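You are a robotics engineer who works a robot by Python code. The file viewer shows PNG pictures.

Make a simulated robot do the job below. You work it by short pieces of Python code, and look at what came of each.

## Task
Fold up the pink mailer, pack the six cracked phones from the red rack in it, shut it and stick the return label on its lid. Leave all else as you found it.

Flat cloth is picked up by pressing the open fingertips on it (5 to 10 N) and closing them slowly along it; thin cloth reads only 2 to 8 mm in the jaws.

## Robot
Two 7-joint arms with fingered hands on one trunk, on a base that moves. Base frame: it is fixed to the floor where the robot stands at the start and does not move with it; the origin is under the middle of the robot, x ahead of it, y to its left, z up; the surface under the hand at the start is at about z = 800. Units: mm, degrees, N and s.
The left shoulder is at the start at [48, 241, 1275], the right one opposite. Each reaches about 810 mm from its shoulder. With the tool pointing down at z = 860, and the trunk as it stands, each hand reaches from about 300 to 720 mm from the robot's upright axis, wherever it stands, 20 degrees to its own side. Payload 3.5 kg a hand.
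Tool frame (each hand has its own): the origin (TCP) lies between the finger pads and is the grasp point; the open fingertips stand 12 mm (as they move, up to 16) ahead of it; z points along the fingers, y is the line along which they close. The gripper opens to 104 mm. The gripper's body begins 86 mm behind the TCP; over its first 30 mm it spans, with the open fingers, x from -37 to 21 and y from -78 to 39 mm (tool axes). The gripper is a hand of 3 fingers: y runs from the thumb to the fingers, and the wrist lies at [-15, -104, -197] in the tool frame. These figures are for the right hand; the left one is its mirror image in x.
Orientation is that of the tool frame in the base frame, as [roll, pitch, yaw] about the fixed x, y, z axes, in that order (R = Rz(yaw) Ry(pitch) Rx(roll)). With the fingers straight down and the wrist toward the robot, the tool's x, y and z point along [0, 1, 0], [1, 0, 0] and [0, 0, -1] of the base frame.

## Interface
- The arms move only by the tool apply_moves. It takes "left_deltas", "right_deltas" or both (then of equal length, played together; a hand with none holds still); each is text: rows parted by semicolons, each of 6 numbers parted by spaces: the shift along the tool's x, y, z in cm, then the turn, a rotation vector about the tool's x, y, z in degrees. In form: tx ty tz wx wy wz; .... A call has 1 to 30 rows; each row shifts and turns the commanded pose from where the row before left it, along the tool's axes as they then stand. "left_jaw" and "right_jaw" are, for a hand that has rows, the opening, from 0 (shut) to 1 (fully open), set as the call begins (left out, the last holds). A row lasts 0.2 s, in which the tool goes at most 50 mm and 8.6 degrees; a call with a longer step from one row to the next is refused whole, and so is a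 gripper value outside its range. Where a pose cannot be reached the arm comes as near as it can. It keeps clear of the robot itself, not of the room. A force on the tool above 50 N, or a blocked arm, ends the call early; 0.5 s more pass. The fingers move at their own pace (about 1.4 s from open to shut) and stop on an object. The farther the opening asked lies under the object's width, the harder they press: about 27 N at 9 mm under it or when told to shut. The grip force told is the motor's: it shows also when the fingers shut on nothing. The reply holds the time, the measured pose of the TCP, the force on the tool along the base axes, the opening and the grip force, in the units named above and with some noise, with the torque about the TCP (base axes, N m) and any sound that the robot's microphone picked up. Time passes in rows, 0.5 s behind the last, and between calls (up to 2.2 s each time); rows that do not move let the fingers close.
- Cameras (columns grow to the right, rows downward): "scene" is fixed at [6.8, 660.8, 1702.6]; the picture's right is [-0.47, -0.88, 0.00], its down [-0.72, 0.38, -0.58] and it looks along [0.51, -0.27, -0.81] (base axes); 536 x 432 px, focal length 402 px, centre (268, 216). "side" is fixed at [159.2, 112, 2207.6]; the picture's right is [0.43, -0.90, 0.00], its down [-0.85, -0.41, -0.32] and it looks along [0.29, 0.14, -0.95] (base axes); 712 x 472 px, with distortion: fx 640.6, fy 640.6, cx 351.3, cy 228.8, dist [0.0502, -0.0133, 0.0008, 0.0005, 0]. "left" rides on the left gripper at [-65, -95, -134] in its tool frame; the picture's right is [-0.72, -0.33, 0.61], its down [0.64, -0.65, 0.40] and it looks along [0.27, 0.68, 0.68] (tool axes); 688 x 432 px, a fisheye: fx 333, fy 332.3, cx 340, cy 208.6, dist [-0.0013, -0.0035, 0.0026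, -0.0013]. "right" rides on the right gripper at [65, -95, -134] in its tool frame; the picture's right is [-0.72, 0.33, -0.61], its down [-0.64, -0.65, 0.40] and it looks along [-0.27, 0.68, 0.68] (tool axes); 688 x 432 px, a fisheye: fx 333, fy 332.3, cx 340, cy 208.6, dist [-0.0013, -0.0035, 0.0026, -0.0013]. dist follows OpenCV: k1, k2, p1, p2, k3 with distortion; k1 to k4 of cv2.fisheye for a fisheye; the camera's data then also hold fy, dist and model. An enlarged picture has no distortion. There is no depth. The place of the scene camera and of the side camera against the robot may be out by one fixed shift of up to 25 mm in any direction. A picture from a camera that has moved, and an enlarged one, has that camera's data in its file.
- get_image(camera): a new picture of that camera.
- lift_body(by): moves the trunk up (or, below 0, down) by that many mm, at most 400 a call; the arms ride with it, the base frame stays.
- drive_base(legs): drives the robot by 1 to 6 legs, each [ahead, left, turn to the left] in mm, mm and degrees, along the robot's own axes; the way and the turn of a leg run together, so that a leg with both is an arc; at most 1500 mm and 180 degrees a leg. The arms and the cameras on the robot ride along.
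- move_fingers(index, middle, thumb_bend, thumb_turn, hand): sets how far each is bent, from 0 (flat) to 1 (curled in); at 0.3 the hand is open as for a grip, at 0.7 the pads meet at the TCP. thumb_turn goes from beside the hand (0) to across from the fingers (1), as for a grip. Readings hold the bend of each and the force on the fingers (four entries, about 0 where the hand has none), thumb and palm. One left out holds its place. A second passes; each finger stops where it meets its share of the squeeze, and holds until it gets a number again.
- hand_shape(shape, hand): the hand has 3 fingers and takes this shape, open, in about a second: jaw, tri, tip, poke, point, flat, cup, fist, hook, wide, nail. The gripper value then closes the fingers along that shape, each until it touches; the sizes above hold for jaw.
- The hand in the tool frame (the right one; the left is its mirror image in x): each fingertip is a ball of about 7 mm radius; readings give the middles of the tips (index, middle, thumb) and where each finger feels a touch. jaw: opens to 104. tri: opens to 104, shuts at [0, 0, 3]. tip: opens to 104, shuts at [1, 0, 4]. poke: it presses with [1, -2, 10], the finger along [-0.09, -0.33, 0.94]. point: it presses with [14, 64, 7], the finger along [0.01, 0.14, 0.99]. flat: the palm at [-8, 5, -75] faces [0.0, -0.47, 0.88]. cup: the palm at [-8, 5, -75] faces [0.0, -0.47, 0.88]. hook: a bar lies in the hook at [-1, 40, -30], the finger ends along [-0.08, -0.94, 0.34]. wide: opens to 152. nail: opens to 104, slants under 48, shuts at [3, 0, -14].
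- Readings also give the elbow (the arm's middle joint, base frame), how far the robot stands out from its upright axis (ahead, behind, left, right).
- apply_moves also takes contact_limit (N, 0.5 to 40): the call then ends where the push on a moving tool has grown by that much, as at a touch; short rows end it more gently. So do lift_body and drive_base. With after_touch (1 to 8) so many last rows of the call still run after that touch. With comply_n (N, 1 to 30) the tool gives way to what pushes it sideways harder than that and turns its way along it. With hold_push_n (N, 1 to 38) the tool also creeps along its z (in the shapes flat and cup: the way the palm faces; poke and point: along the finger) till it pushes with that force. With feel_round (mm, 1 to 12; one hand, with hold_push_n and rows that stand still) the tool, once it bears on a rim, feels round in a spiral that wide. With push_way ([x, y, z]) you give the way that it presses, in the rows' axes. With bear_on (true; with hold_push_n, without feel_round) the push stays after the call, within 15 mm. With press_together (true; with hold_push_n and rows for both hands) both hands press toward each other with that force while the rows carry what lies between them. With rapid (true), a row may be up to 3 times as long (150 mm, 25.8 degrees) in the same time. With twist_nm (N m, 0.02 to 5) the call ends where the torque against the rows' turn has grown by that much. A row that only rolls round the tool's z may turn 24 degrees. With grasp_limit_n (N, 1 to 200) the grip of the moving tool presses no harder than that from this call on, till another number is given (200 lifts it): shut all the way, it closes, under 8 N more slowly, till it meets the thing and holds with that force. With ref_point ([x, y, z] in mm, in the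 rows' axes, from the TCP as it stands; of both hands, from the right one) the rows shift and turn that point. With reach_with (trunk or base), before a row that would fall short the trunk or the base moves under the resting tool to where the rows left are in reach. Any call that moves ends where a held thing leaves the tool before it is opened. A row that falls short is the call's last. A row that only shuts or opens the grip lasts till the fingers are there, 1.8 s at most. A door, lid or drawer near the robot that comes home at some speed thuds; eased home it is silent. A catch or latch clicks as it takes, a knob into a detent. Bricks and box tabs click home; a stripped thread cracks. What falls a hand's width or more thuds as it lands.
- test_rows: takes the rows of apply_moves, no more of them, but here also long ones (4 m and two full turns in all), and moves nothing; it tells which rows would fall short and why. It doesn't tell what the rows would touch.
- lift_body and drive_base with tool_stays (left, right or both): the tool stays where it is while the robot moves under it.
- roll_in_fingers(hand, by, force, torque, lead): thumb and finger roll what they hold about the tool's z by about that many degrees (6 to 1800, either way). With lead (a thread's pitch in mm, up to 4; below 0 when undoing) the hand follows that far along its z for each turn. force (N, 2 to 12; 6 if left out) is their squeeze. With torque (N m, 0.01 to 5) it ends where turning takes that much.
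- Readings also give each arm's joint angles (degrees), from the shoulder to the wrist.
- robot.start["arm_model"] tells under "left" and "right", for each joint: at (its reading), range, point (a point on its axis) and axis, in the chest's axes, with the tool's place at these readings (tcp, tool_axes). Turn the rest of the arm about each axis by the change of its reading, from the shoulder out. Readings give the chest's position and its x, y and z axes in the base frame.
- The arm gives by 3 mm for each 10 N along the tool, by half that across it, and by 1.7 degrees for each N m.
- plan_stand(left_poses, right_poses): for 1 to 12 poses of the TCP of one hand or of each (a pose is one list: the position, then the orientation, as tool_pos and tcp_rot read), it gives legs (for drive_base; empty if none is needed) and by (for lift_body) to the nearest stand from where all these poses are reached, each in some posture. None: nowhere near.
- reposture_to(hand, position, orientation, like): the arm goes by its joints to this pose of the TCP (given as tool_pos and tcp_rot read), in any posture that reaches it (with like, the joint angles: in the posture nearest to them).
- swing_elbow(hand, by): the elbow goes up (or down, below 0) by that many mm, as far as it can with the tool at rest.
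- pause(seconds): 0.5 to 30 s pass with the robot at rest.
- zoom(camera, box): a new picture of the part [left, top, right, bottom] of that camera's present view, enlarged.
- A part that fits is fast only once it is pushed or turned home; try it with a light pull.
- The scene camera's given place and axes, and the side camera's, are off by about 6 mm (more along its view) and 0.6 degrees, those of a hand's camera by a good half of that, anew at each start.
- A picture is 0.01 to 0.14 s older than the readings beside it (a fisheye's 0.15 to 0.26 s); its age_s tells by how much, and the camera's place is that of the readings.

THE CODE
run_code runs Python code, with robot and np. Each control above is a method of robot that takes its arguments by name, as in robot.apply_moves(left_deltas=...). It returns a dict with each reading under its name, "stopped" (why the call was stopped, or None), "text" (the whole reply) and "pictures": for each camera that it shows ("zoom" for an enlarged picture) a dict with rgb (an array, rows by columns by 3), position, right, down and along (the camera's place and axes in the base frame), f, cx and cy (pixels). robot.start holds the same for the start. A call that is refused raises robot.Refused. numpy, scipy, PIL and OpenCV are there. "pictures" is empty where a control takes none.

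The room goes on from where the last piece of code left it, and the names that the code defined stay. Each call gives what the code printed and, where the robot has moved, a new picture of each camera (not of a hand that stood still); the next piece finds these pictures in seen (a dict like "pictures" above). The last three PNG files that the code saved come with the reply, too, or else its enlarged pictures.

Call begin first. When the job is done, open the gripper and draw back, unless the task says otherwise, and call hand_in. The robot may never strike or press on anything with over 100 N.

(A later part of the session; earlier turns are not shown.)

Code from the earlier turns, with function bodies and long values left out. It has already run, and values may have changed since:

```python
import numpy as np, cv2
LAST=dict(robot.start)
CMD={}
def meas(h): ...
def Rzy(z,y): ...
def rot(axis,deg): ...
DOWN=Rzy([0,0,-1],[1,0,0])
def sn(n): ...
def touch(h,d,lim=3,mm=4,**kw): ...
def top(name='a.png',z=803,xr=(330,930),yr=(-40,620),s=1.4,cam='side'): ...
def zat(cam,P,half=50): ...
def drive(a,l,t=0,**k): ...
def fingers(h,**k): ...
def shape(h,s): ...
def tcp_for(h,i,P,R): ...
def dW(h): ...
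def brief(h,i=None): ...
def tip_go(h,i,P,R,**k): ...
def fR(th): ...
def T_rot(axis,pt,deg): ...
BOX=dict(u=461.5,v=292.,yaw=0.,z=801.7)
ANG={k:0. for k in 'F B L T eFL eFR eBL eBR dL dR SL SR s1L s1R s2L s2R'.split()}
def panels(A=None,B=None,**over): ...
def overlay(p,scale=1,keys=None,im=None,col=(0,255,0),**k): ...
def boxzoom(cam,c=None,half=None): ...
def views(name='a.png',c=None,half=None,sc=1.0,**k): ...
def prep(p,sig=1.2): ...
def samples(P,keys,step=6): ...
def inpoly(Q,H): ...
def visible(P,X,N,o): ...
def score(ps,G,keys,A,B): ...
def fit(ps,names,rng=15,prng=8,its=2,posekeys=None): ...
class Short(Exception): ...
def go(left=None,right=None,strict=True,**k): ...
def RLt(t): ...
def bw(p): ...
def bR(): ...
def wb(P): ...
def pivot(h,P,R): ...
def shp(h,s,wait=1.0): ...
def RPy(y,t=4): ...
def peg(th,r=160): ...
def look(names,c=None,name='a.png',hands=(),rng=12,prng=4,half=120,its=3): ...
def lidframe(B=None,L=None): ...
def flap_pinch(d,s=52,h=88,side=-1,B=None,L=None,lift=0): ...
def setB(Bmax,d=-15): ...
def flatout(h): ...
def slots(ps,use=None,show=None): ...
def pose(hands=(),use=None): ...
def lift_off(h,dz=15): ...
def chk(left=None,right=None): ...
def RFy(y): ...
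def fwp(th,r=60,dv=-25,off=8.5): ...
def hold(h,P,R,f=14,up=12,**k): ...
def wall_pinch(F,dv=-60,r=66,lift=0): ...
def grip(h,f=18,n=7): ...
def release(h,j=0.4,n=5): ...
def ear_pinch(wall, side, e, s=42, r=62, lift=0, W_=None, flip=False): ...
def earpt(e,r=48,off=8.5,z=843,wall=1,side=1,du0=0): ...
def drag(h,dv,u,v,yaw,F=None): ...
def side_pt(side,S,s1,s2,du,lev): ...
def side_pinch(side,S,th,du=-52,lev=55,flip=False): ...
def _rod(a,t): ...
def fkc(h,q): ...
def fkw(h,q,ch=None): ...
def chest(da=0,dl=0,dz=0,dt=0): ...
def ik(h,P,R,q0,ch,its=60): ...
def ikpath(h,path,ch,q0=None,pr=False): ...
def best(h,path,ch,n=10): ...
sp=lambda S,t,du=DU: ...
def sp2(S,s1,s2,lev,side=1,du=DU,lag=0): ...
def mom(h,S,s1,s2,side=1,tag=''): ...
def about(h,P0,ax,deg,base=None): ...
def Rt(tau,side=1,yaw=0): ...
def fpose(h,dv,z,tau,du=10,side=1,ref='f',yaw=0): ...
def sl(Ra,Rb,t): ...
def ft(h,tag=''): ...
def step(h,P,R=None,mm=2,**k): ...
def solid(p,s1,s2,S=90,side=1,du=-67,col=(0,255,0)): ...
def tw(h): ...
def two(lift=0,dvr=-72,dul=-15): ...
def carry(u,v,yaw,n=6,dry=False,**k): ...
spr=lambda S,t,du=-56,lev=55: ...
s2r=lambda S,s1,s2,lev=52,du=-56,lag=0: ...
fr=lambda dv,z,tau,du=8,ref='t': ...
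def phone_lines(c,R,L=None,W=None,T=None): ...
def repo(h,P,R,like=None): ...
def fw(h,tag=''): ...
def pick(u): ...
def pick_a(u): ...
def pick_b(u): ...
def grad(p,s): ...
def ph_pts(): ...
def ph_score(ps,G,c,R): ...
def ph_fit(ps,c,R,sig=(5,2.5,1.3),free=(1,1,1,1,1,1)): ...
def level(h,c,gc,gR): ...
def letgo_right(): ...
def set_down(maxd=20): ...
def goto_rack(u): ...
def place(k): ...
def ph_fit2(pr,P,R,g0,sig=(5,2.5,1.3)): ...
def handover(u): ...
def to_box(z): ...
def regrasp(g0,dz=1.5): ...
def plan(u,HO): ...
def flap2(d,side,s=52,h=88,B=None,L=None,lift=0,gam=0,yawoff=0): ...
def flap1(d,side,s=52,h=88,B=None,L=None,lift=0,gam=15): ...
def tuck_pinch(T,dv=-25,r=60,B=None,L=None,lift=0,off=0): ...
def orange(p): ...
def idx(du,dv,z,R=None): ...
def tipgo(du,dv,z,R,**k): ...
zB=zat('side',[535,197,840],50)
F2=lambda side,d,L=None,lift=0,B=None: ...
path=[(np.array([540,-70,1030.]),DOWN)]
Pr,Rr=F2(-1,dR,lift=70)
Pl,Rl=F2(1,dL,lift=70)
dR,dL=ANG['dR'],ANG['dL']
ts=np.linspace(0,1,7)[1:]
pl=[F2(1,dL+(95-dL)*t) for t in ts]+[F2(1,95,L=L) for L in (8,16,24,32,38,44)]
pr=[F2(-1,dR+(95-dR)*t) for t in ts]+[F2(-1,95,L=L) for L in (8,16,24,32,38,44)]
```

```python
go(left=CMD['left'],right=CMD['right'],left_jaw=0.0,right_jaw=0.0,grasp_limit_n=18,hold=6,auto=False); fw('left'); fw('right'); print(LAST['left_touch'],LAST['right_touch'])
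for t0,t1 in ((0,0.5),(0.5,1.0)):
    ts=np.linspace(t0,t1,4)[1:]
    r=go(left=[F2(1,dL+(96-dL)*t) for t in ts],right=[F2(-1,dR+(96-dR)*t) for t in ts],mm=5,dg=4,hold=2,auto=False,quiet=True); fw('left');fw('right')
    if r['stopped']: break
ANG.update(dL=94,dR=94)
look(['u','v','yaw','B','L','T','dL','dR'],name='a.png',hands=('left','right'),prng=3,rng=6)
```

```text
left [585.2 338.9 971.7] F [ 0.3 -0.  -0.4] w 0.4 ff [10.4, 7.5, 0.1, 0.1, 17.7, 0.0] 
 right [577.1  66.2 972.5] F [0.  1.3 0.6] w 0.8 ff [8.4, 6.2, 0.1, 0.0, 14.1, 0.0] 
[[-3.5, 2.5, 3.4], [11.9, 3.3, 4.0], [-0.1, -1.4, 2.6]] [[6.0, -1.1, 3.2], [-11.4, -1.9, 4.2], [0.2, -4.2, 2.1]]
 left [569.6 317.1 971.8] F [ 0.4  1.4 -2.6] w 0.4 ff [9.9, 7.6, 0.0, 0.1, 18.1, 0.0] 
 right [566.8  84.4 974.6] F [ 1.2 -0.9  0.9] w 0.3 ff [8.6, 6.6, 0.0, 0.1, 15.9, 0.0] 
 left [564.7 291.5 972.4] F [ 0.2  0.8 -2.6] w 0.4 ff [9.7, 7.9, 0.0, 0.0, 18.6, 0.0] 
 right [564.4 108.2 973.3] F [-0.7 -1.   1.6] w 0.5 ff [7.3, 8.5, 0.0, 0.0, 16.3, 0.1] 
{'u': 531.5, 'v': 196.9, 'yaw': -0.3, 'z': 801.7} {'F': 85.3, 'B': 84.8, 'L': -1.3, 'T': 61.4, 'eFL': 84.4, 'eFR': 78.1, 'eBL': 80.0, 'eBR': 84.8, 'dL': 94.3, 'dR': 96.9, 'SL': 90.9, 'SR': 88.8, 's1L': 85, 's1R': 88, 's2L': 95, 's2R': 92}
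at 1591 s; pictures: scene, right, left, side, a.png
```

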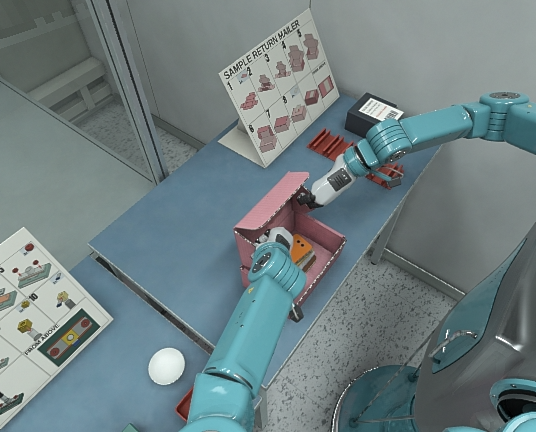

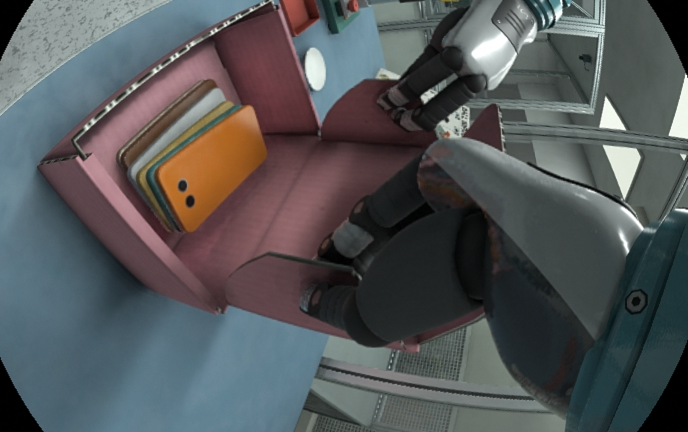

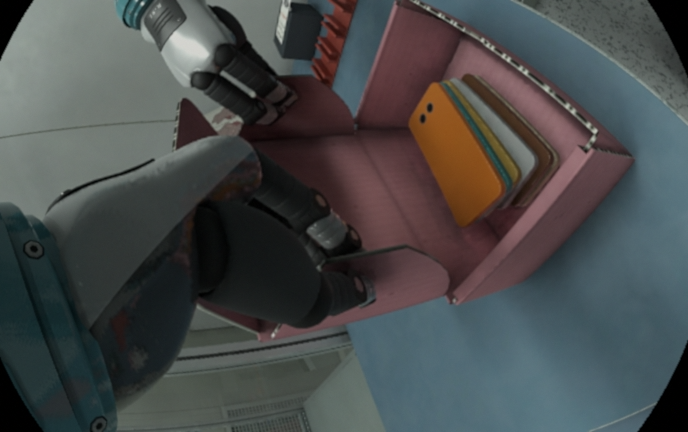

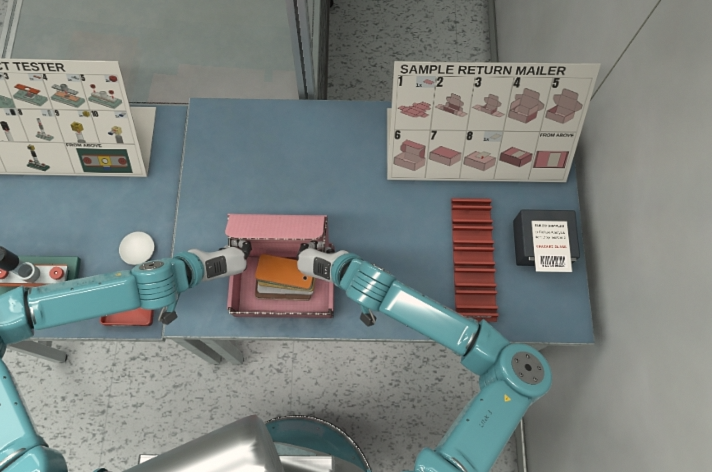

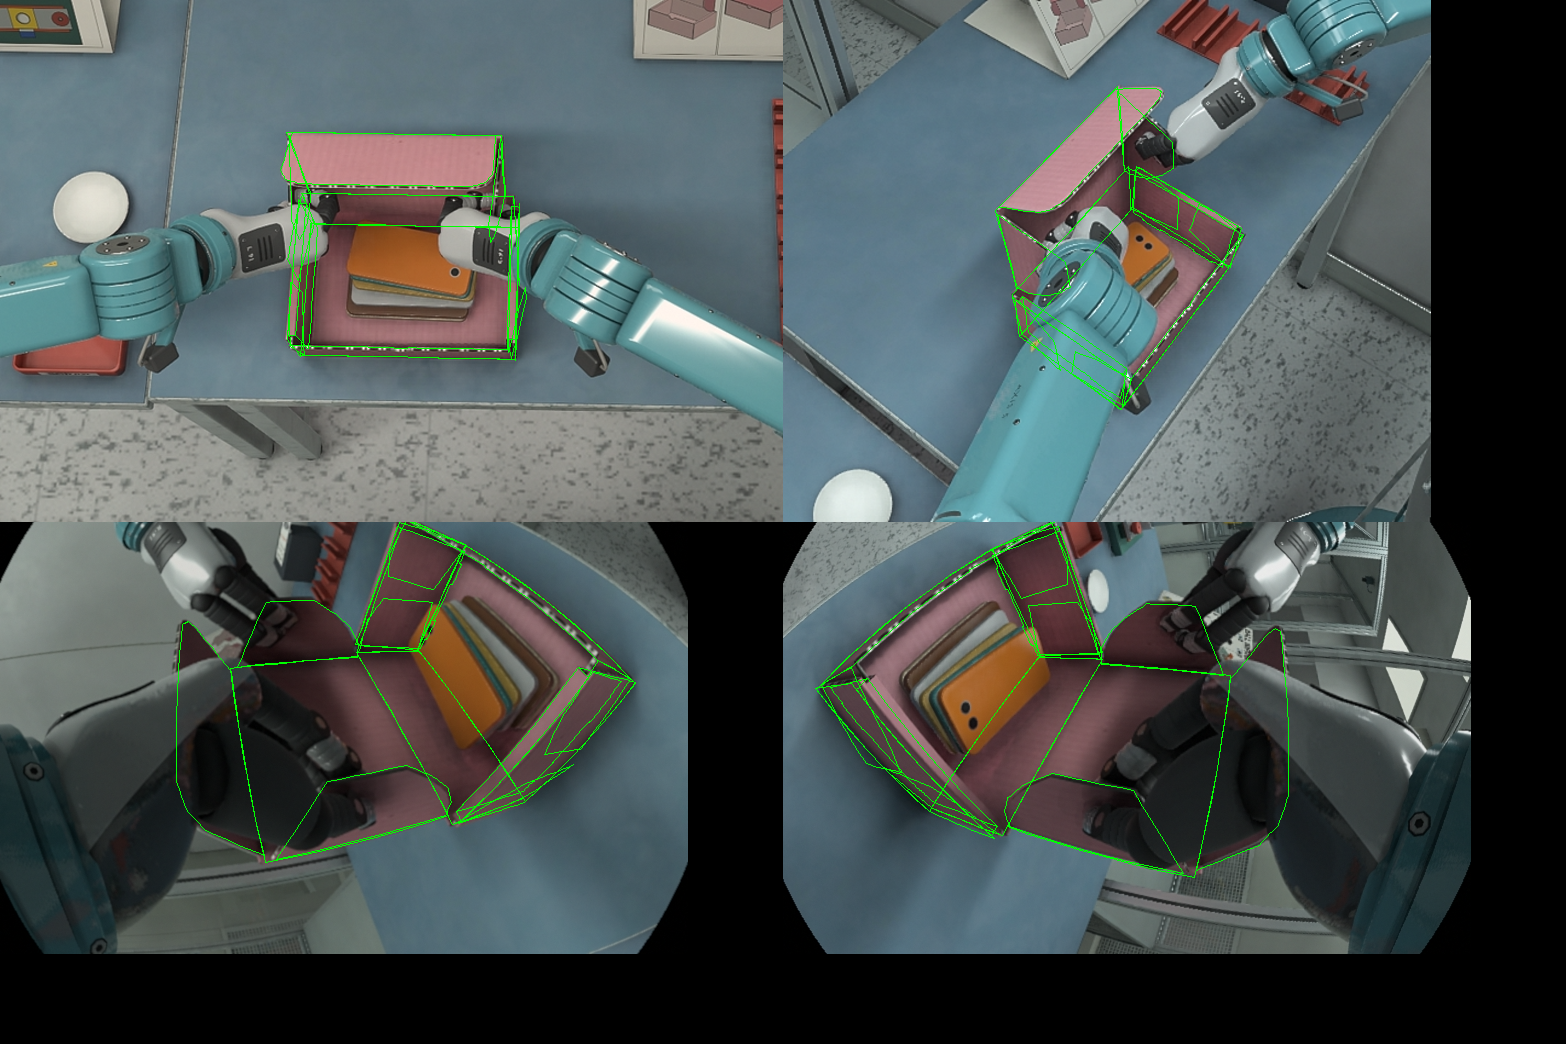

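```python
o,up,back,lf=lidframe(85.3,0)
b0={h:CMD[h] for h in ('left','right')}
def lidrot(h,a): 
    P,R=about(h,o,lf,-a,b0[h]); return (P+[0,0,-1.0*min(1,a/10)],R)
print(lidrot('left',44),lidrot('right',44)[0])
chk(left=[lidrot('left',a) for a in np.linspace(5,45,9)],right=[lidrot('right',a) for a in np.linspace(5,45,9)])
ap=0
for a in (15,30,44):
    aa=np.linspace(ap,a,4)[1:]; ap=a
    r=go(left=[lidrot('left',x) for x in aa],right=[lidrot('right',x) for x in aa],mm=5,dg=3,hold=2,auto=False,quiet=True); fw('left',a);fw('right',a)
    if r['stopped'] or max(np.linalg.norm(LAST['left_force']),np.linalg.norm(LAST['right_force']))>9: break
ANG.update(L=ap-2)
look(['u','v','yaw','B','L','T','dL','dR'],name='a.png',hands=('left','right'),prng=3,rng=6)
print(LAST['left_joint angles'],LAST['right_joint angles'])
```

```text
(array([514.39, 290.06, 916.02]), array([[ 0.17,  0.08,  0.98],
       [ 0.08, -0.99,  0.07],
       [ 0.98,  0.07, -0.17]])) [514.18 107.35 916.69]
15 left [541.8 290.5 959.3] F [2.  0.6 2.2] w 0.4 ff [10.5, 7.5, 0.0, 0.0, 18.8, 0.1] 
15 right [542.  107.7 958.2] F [-2.9  0.1  0.5] w 0.6 ff [7.4, 8.9, 0.0, 0.0, 16.5, 0.0] 
30 left [525.  291.9 938.8] F [-1.5 -0.3  2.4] w 0.4 ff [10.5, 8.1, 0.0, 0.0, 18.7, 0.0] 
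30 right [524.4 108.1 940.6] F [-1.2  0.2  3.5] w 1.5 ff [6.7, 9.1, 0.0, 0.0, 16.1, 0.0] 
44 left [514.7 293.  916. ] F [-0.9  0.1  0.6] w 0.4 ff [10.4, 8.2, 0.0, 0.1, 18.8, 0.0] 
44 right [514.1 108.4 917.5] F [-0.1  0.7  1.3] w 1.3 ff [5.7, 9.4, 0.0, 0.1, 14.9, 0.0] 
{'u': 533.0, 'v': 196.1, 'yaw': -0.2, 'z': 801.7} {'F': 85.3, 'B': 85.8, 'L': 42.6, 'T': 59.3, 'eFL': 84.4, 'eFR': 78.1, 'eBL': 80.0, 'eBR': 84.8, 'dL': 91.1, 'dR': 94.5, 'SL': 90.9, 'SR': 88.8, 's1L': 85, 's1R': 88, 's2L': 95, 's2R': 92}
[43.5, 43.2, -92.8, 113.4, -60.2, -47.3, 26.9] [6.1, 34.7, -45.1, 114.5, -49.2, -17.6, -6.5]
at 1596 s; pictures: scene, right, left, side, a.png
```

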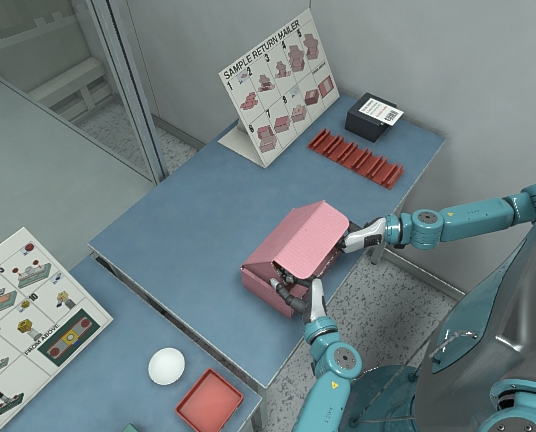

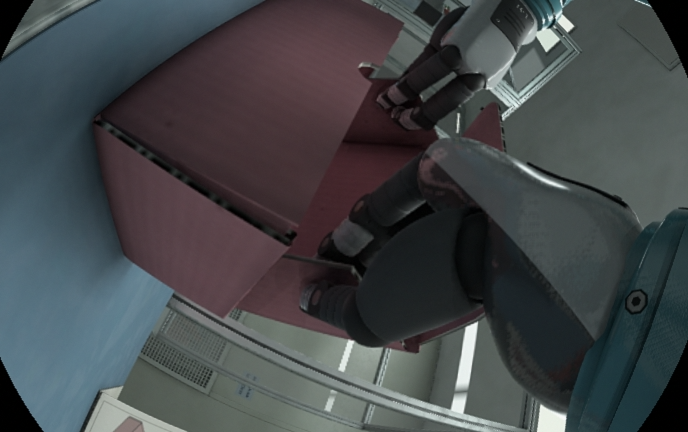

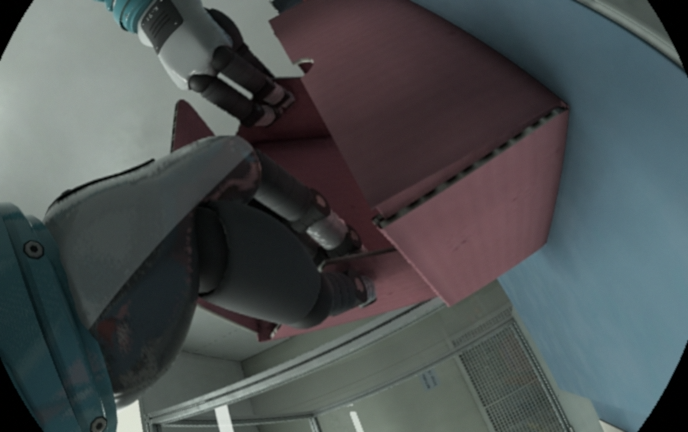

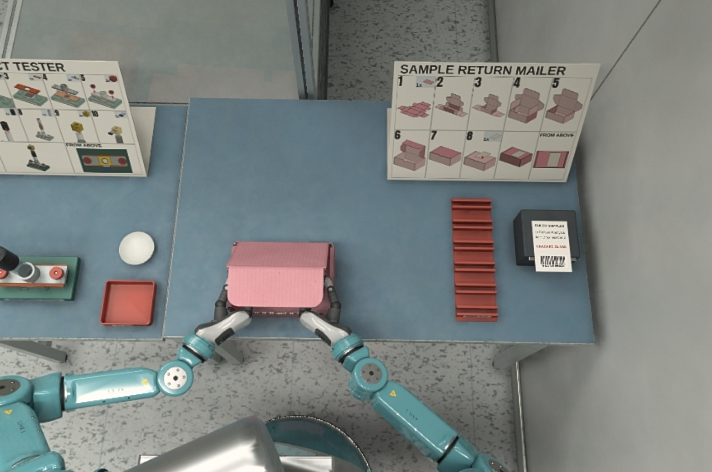

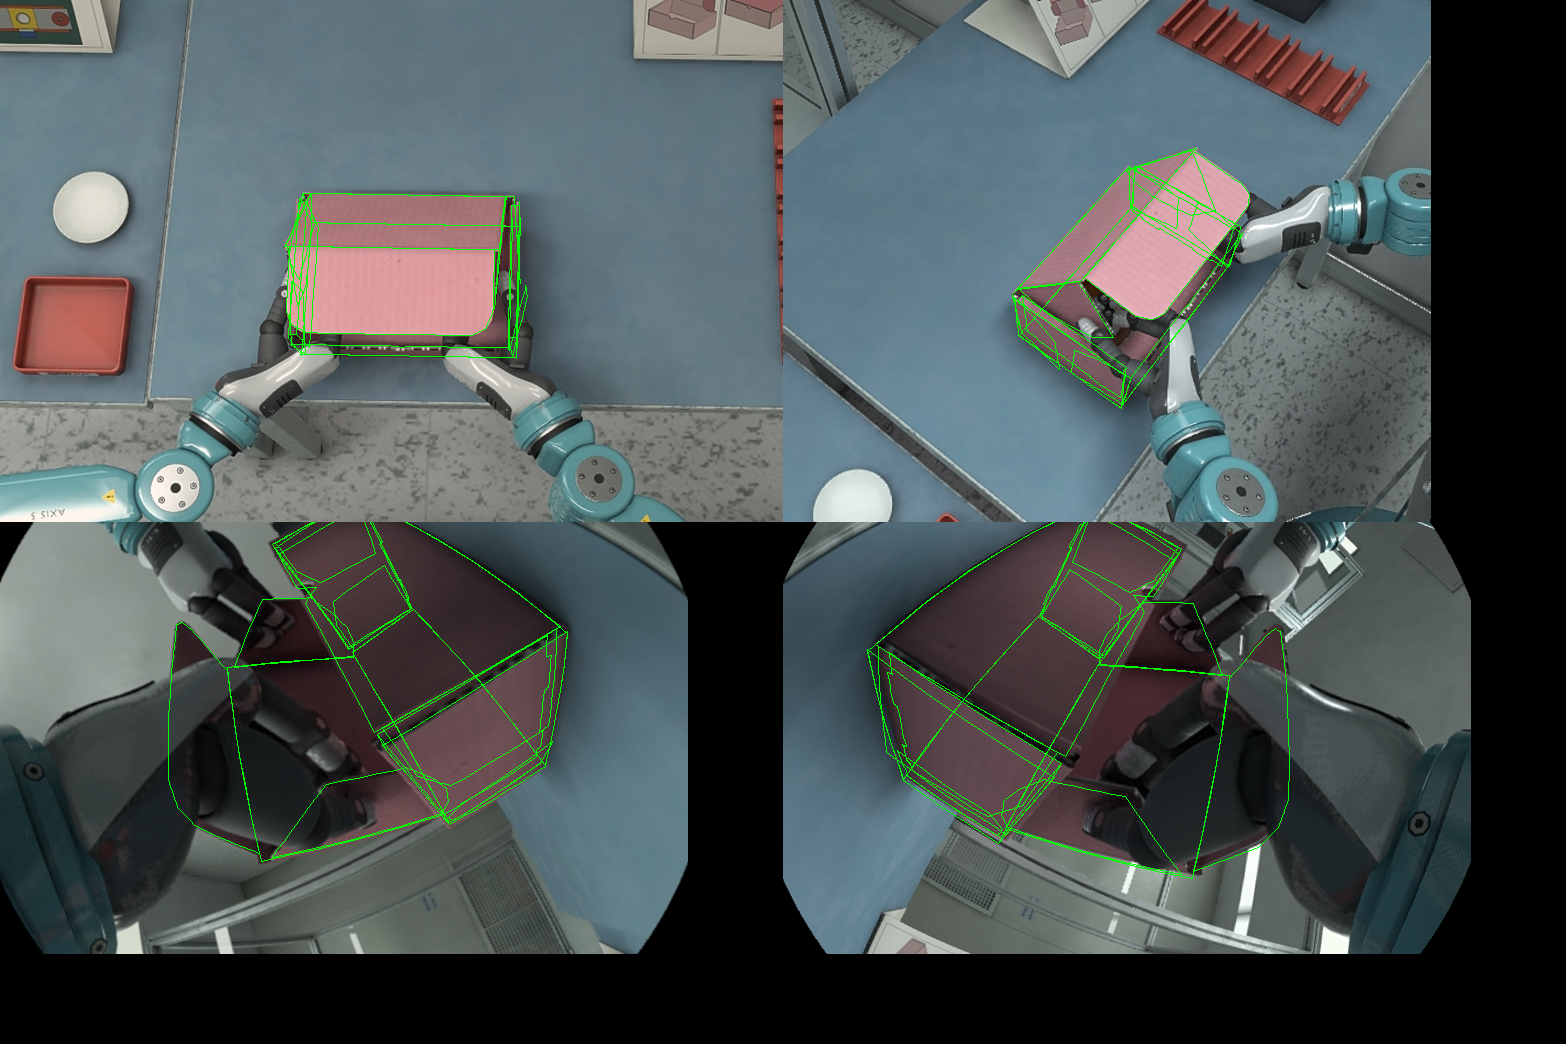

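```python
release('left',0.27,4); fw('left'); fw('right')
P,R=CMD['left']
def lidpt(al,s=115,dv=35,off=0,B=None):
    B=ANG['B'] if B is None else B
    o=lidframe(B,0)[0]; a=np.radians(al); d=bR()@np.array([-np.cos(a),0,np.sin(a)]); n=bR()@np.array([np.sin(a),0,np.cos(a)])
    return o+d*s+n*off+bR()@np.array([0,dv,0.])
def lidpress(al,s=115,dv=35,gap=0,lean=None):
    lean=al*0.35 if lean is None else lean
    R=bR()@rot('v',lean)@Rzy([0,0,-1],[0,-1,0])
    return (lidpt(al,s,dv,1.65+7.3+gap)-R@np.array([-6,7,4.]),R)
al=180-ANG['B']-ANG['L']; print(al,lidpress(al))
Pp,Rp=lidpress(al,gap=30)
path=[(P-R[:,2]*45,R),(P-R[:,2]*75+[0,60,0],R),(np.array([470,400,980.]),sl(R,Rp,0.3)),(np.array([530,380,1020.]),sl(R,Rp,0.8)),(Pp+[0,30,25],Rp),(Pp,Rp)]
E,M,qs=ikpath('left',path+[lidpress(a) for a in (al,33,15,0)],chest(),pr=True)
chk(left=path)
go(left=path[0],mm=8,quiet=True); fw('left'); fw('right')
go(left=path[1:],mm=20,left_jaw=0.0,grasp_limit_n=10,hold=2); fw('left'); fw('right')
```

```text
dev left [0.34 3.07 0.48]
 left [514.7 293.1 916.5] F [-0.  -0.1  0.4] w 28.6 ff [0.1, 0.1, 0.0, 0.1, 0.0, 0.0] 
 right [514.2 108.3 917.4] F [ 0.1 -0.4  3.4] w 1.3 ff [5.7, 9.4, 0.0, 0.1, 15.0, 0.2] 
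51.63 (array([551.85, 238.06, 982.13]), array([[ 0.95, -0.  , -0.31],
       [-0.  , -1.  ,  0.  ],
       [-0.31,  0.  , -0.95]]))
[ 19.  43. -70. 121. -62. -38.  11.] 0.0 23.0 elb [ 171.  634. 1019.]
[ 10.  55. -65. 127. -72. -36.  23.] 0.0 17.0 elb [ 133.  680. 1056.]
[ 39.  74. -64. 138.  17. -30. -13.] 0.0 6.0 elb [ 175.  732. 1167.]
[ 74.  47. -66.  94. 102. -72. -48.] 0.0 43.0 elb [ 317.  653. 1180.]
[ 82.  13. -67.  47. 108. -89. -52.] 0.0 26.0 elb [ 398.  491. 1194.]
[ 80.   8. -66.  42. 104. -87. -53.] 0.0 28.0 elb [ 399.  463. 1182.]
[ 76.  13. -67.  55. 103. -83. -48.] 0.0 32.0 elb [ 390.  490. 1161.]
[ 71.  21. -68.  74.  98. -74. -42.] 0.0 41.0 elb [ 373.  531. 1138.]
[ 66.  26. -71.  85.  90. -66. -39.] 0.0 49.0 elb [ 357.  554. 1120.]
[ 62.  27. -71.  89.  83. -61. -39.] 0.0 50.0 elb [ 343.  562. 1102.]
 left [469.8 287.2 924.7] F [0.3 0.9 0.1] w 28.6 ff [0.0, 0.0, 0.0, 0.0, 0.0, 0.0] 
 right [514.1 108.5 917.3] F [-0.6 -0.4  1.7] w 1.3 ff [5.7, 9.4, 0.0, 0.0, 15.0, 0.0] 
 left [ 575.5  235.9 1001. ] F [ 0.4 -0.1  0.1] w 0.1 ff [0.0, 0.0, 0.0, 0.0, 0.0, 0.0] 
 right [514.1 108.6 917.3] F [-1.3 -0.1  1.5] w 1.3 ff [5.7, 9.3, 0.0, 0.0, 15.2, 0.0]
at 1605 s; pictures: scene, left, side
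```

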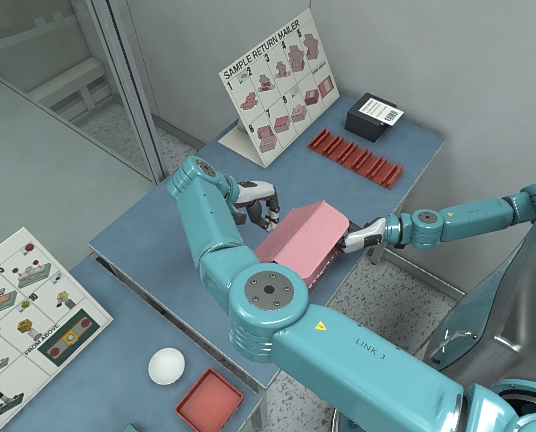

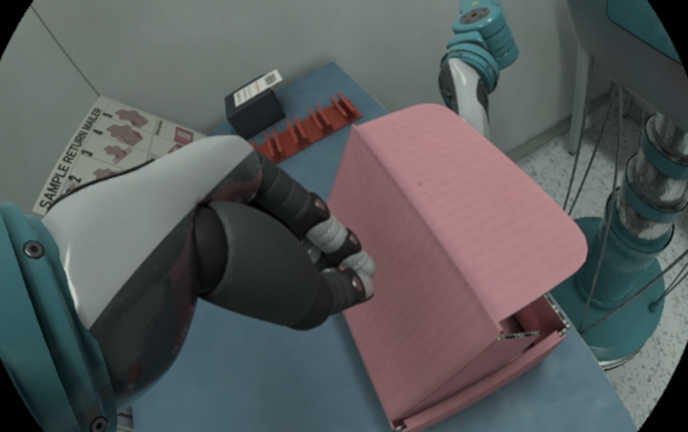

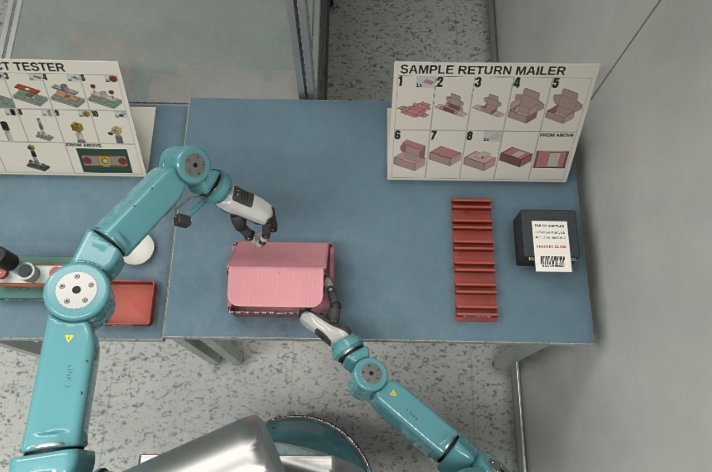

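```python
go(left=lidpress(al,gap=2),mm=4,hold=2,contact_limit=2); fw('left'); fw('right')
release('right',0.27,4); fw('left'); fw('right')
P,R=CMD['right']
RDr=bR()@DOWN
path=[(P-R[:,2]*45,R),(P-R[:,2]*75+[0,-60,0],R),(np.array([465,-10,980.]),sl(R,RDr,0.4)),(np.array([440,0,1000.]),RDr)]
E,M,qs=ikpath('right',path,chest(),pr=True)
go(right=path[0],mm=8,quiet=True); fw('left'); fw('right')
go(right=path[1],mm=12,hold=2)
look(['u','v','yaw','B','L','T'],name='a.png',hands=('left','right'),prng=3,rng=6)
```

```text
dev left [-0.35  2.65 -3.17]
 left [553.1 240.7 980.2] F [-0.3 -0.3  0. ] w 0.1 ff [0.0, 0.0, 0.0, 0.1, 0.0, 0.0] 
 right [514.1 108.5 917.2] F [-1.8 -0.4  2. ] w 0.9 ff [5.8, 9.4, 0.1, 0.0, 15.1, 0.0] 
 left [553.4 240.4 980.4] F [ 0.8 -0.2  0.9] w 0.1 ff [0.1, 0.0, 0.0, 0.0, 0.1, 0.1] 
 right [514.6 108.3 917. ] F [ 0.9 -0.3 -0.4] w 28.0 ff [0.0, 0.0, 0.0, 0.1, 0.0, 0.0] 
[ -1.  37. -45. 122. -53. -20.  -7.] 0.0 22.0 elb [  92. -194.  994.]
[-17.  42. -29. 127. -64. -11.   4.] 0.0 17.0 elb [  34. -220. 1023.]
[ -2.  51. -31. 144. -17. -54.   9.] 0.9 0.0 elb [ 102. -257. 1048.]
[ 66.  61. -72. 143.  39. -89.  77.] 0.0 1.0 elb [ 254. -282. 1173.]
 left [553.4 240.5 980.3] F [0.2 0.6 1.1] w 0.1 ff [0.0, 0.1, 0.0, 0.1, 0.1, 0.0] 
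 right [470.5 111.9 924.8] F [ 0.6 -0.1  0.6] w 28.0 ff [0.0, 0.0, 0.1, 0.0, 0.1, 0.0] 
{'u': 532.9, 'v': 198.3, 'yaw': -0.6, 'z': 801.7} {'F': 85.3, 'B': 85.2, 'L': 42.6, 'T': 59.2, 'eFL': 84.4, 'eFR': 78.1, 'eBL': 80.0, 'eBR': 84.8, 'dL': 91.1, 'dR': 94.5, 'SL': 90.9, 'SR': 88.8, 's1L': 85, 's1R': 88, 's2L': 95, 's2R': 92}
at 1617 s; pictures: scene, right, left, side, a.png
```

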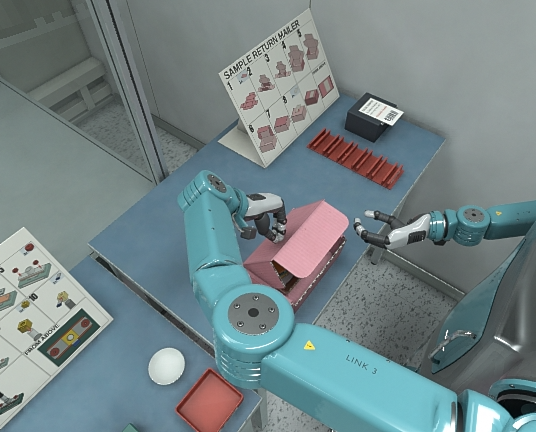

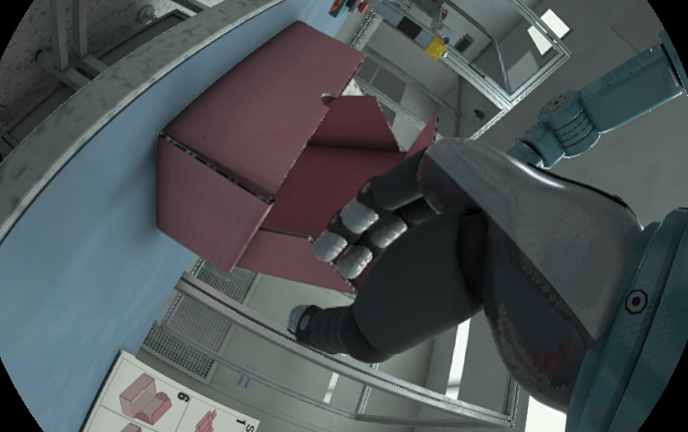

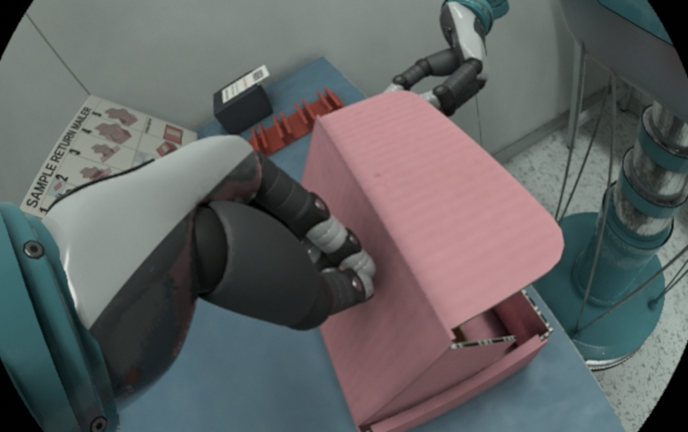

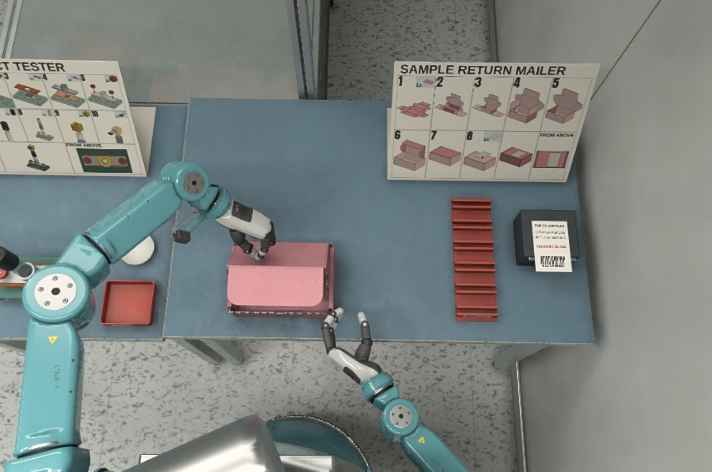

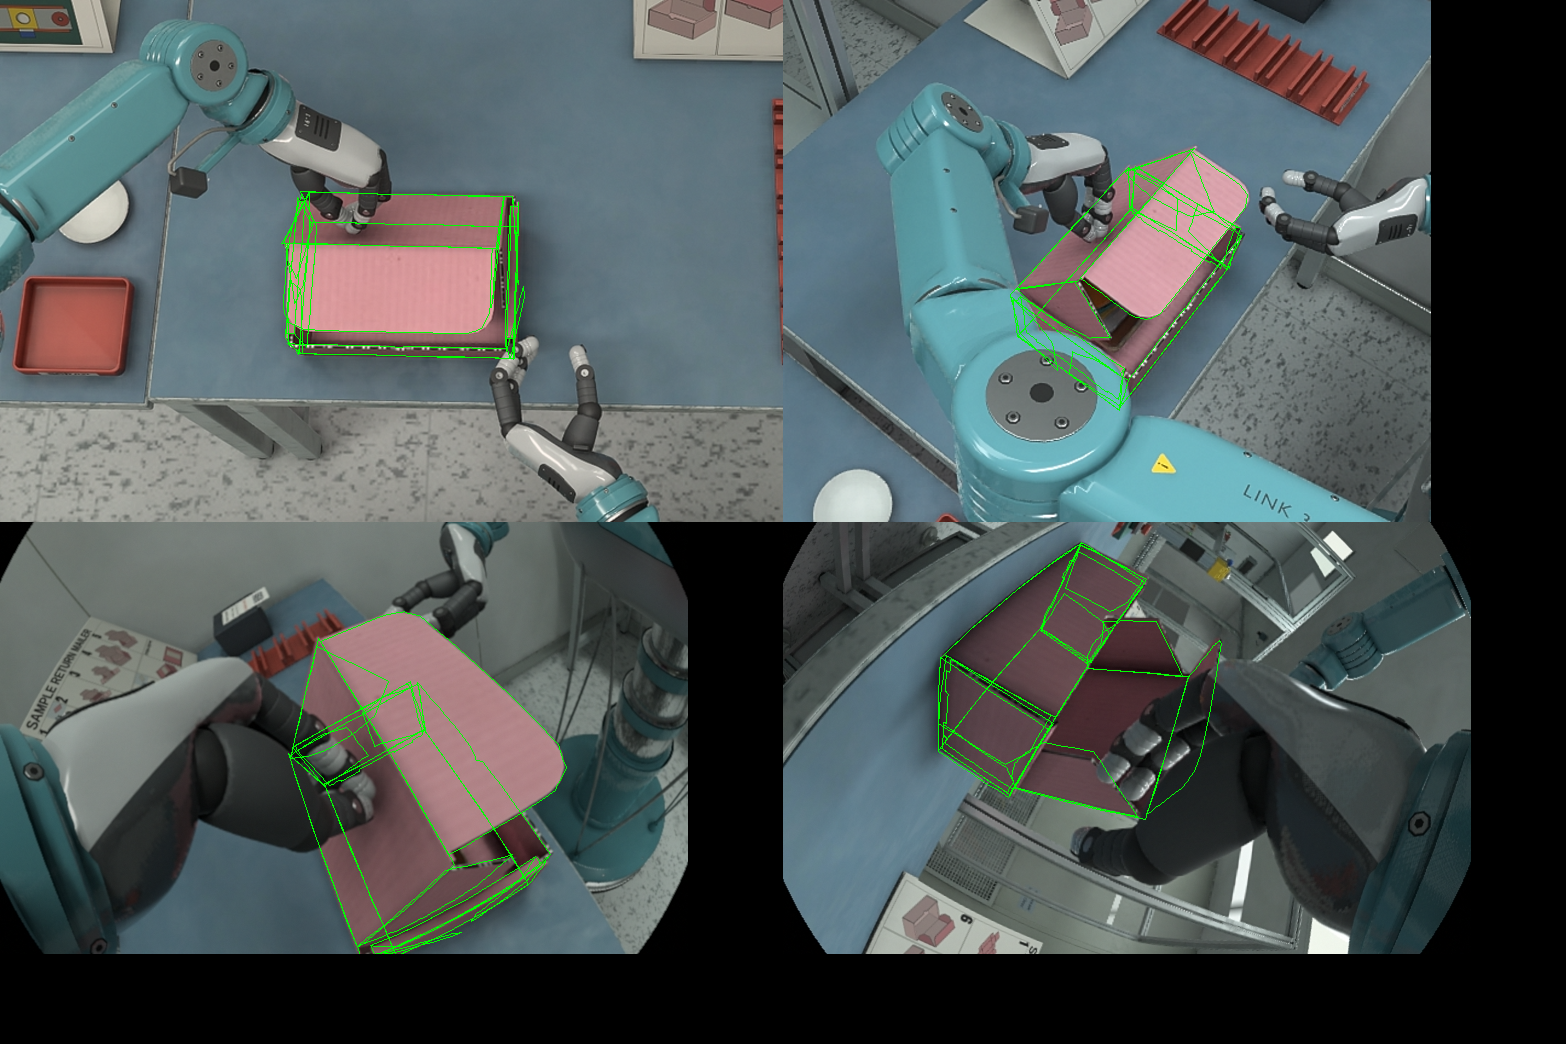

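```python
def tuckpush(al,T,r=58,dv=0,gap=0,B=None,pitch=None):
    c=lidpt(al,136,dv,0,B); ph=np.radians(al-T)
    d=bR()@np.array([-np.cos(ph),0,np.sin(ph)]); n=bR()@np.array([np.sin(ph),0,np.cos(ph)])
    R=Rzy(-n,bR()@np.array([0,1.,0]))
    return (c+d*r+n*(1.65+11.3+gap),R)
ANG['B']=85.5
chk(left=[lidpress(a) for a in (46,40,34)])
go(left=[lidpress(a) for a in (46,40,34)],mm=4,hold=2,auto=False); fw('left')
Pq,Rq=tuckpush(34,59,gap=25); print(Pq,Rq[:,2])
P,R=CMD['right']
path=[(np.array([415,70,970.]),sl(R,Rq,0.4)),(np.array([420,140,985.]),Rq),(Pq,Rq)]
full=path+[tuckpush(34,t) for t in (59,70,80,90,100)]
E,M,qs=ikpath('right',full,chest(),pr=True)
chk(right=full)
go(right=path,mm=15,right_jaw=0.0,grasp_limit_n=10,hold=2); fw('right')
ANG['L']=180-85.5-34
look(['u','v','yaw','B','L','T'],name='a.png',hands=('left','right'),prng=3,rng=6)
```

```text
left [526.5 241.5 957.6] F [-0.2  0.8  1.6] w 0.1 ff [0.0, 0.0, 0.0, 0.0, 0.1, 0.0] 
[428.03 199.48 970.38] [ 0.42 -0.   -0.91]
[ 13.  62. -52. 144.  -8. -42. -15.] 26.9 0.0 elb [ 139. -285. 1089.]
[ 54.  45. -65. 137.  50. -65. -15.] 0.0 7.0 elb [ 283. -228. 1107.]
[ 56.  33. -71. 130.  43. -67. -10.] 0.0 14.0 elb [ 316. -173. 1088.]
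[ 55.  33. -72. 126.  41. -63. -13.] 0.0 18.0 elb [ 311. -173. 1082.]
[ 49.  34. -75. 129.  24. -61. -12.] 0.0 15.0 elb [ 292. -177. 1063.]
[ 37.  33. -71. 129.   8. -59. -19.] 0.0 15.0 elb [ 252. -172. 1027.]
[ 27.  32. -67. 127.  -6. -52. -24.] 0.0 17.0 elb [ 213. -167. 1002.]
[ 21.  31. -66. 123. -22. -42. -23.] 0.0 21.0 elb [ 185. -164.  990.]
Traceback (most recent call last):
  File "code203", line 14, in <module>
    chk(right=full)
    ~~~^^^^^^^^^^^^
  File "code76", line 7, in chk
    if 'fall short' in t: raise Short(t.split('\n')[0])
                          ^^^^^^^^^^^^^^^^^^^^^^^^^^^^^
Short: right hand would fall short: row 1, 2, 3 (row 1: joint 4 at its end (1 is at the shoulder); short by 9.0 mm and 4.0 degrees; another posture of the arm reaches the last pose; with reach_with the robot looks for a place from which the rows are in reach)
at 1624 s; pictures: scene, left, side
```

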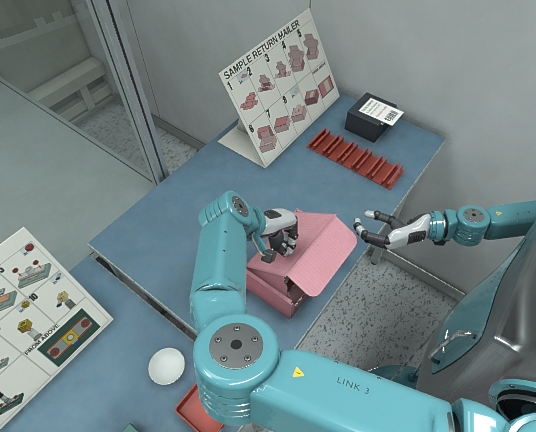

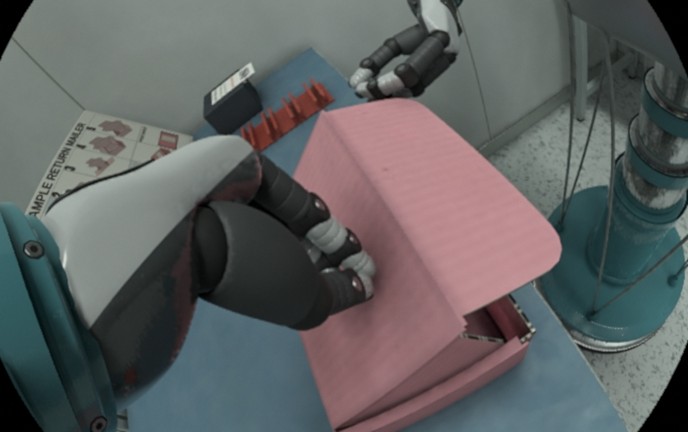

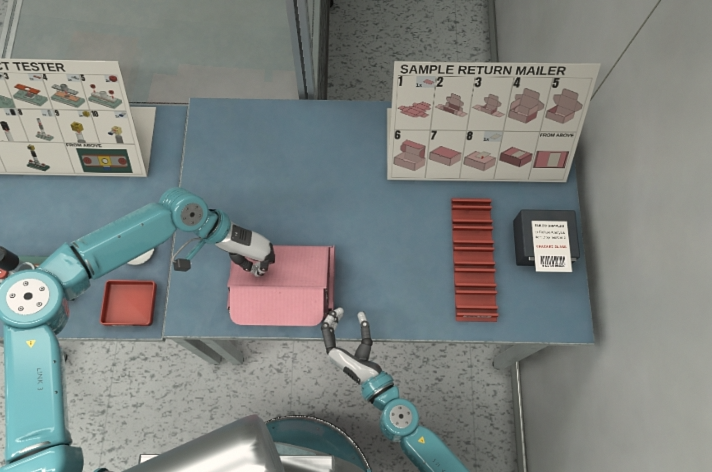

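```python
P,R=CMD['right']; print(P)
path=[(P+[5,-15,0],R),(np.array([480,40,975.]),sl(R,Rq,0.15)),(np.array([485,70,1000.]),sl(R,Rq,0.7)),(np.array([450,150,1000.]),Rq),(Pq,Rq)]
full=path+[tuckpush(34,t) for t in (59,70,80,90,100)]
E,M,qs=ikpath('right',full,chest(),pr=True)
chk(right=full)
go(right=path,mm=15,right_jaw=0.0,grasp_limit_n=10,hold=2); fw('right')
ANG['L']=180-85.5-34
look(['u','v','yaw','B','L','T'],name='a.png',hands=('left','right'),prng=3,rng=6)
```

```text
[440.51  52.72 929.67]
[-19.  41. -24. 127. -62.  -6.   4.] 0.0 17.0 elb [  26. -219. 1024.]
[ 11.  61. -47. 135. -28. -27.  -4.] 0.0 9.0 elb [ 136. -284. 1086.]
[ 54.  61. -65. 135.  43. -46. -24.] 0.0 9.0 elb [ 236. -281. 1145.]
[ 61.  43. -67. 131.  55. -64. -16.] 0.0 13.0 elb [ 306. -217. 1125.]
[ 58.  33. -72. 130.  43. -66.  -9.] 0.0 14.0 elb [ 319. -175. 1095.]
[ 56.  33. -74. 126.  41. -62. -11.] 0.0 18.0 elb [ 314. -175. 1087.]
[ 50.  34. -75. 129.  23. -61. -12.] 0.0 15.0 elb [ 292. -177. 1064.]
[ 37.  33. -71. 129.   8. -59. -19.] 0.0 15.0 elb [ 252. -172. 1027.]
[ 27.  32. -67. 127.  -6. -52. -24.] 0.0 17.0 elb [ 212. -167. 1002.]
[ 21.  31. -66. 123. -22. -42. -23.] 0.0 21.0 elb [ 185. -164.  990.]
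dev right [-2.95 -1.19  1.92]
 right [425.1 198.3 972.3] F [1.2 0.7 0.1] w 0.0 ff [0.1, 0.0, 0.0, 0.1, 0.0, 0.1] 
{'u': 533.9, 'v': 197.3, 'yaw': 0.5, 'z': 801.7} {'F': 85.3, 'B': 89.7, 'L': 55.1, 'T': 58.2, 'eFL': 84.4, 'eFR': 78.1, 'eBL': 80.0, 'eBR': 84.8, 'dL': 91.1, 'dR': 94.5, 'SL': 90.9, 'SR': 88.8, 's1L': 85, 's1R': 88, 's2L': 95, 's2R': 92}
at 1635 s; pictures: scene, right, side, a.png
```

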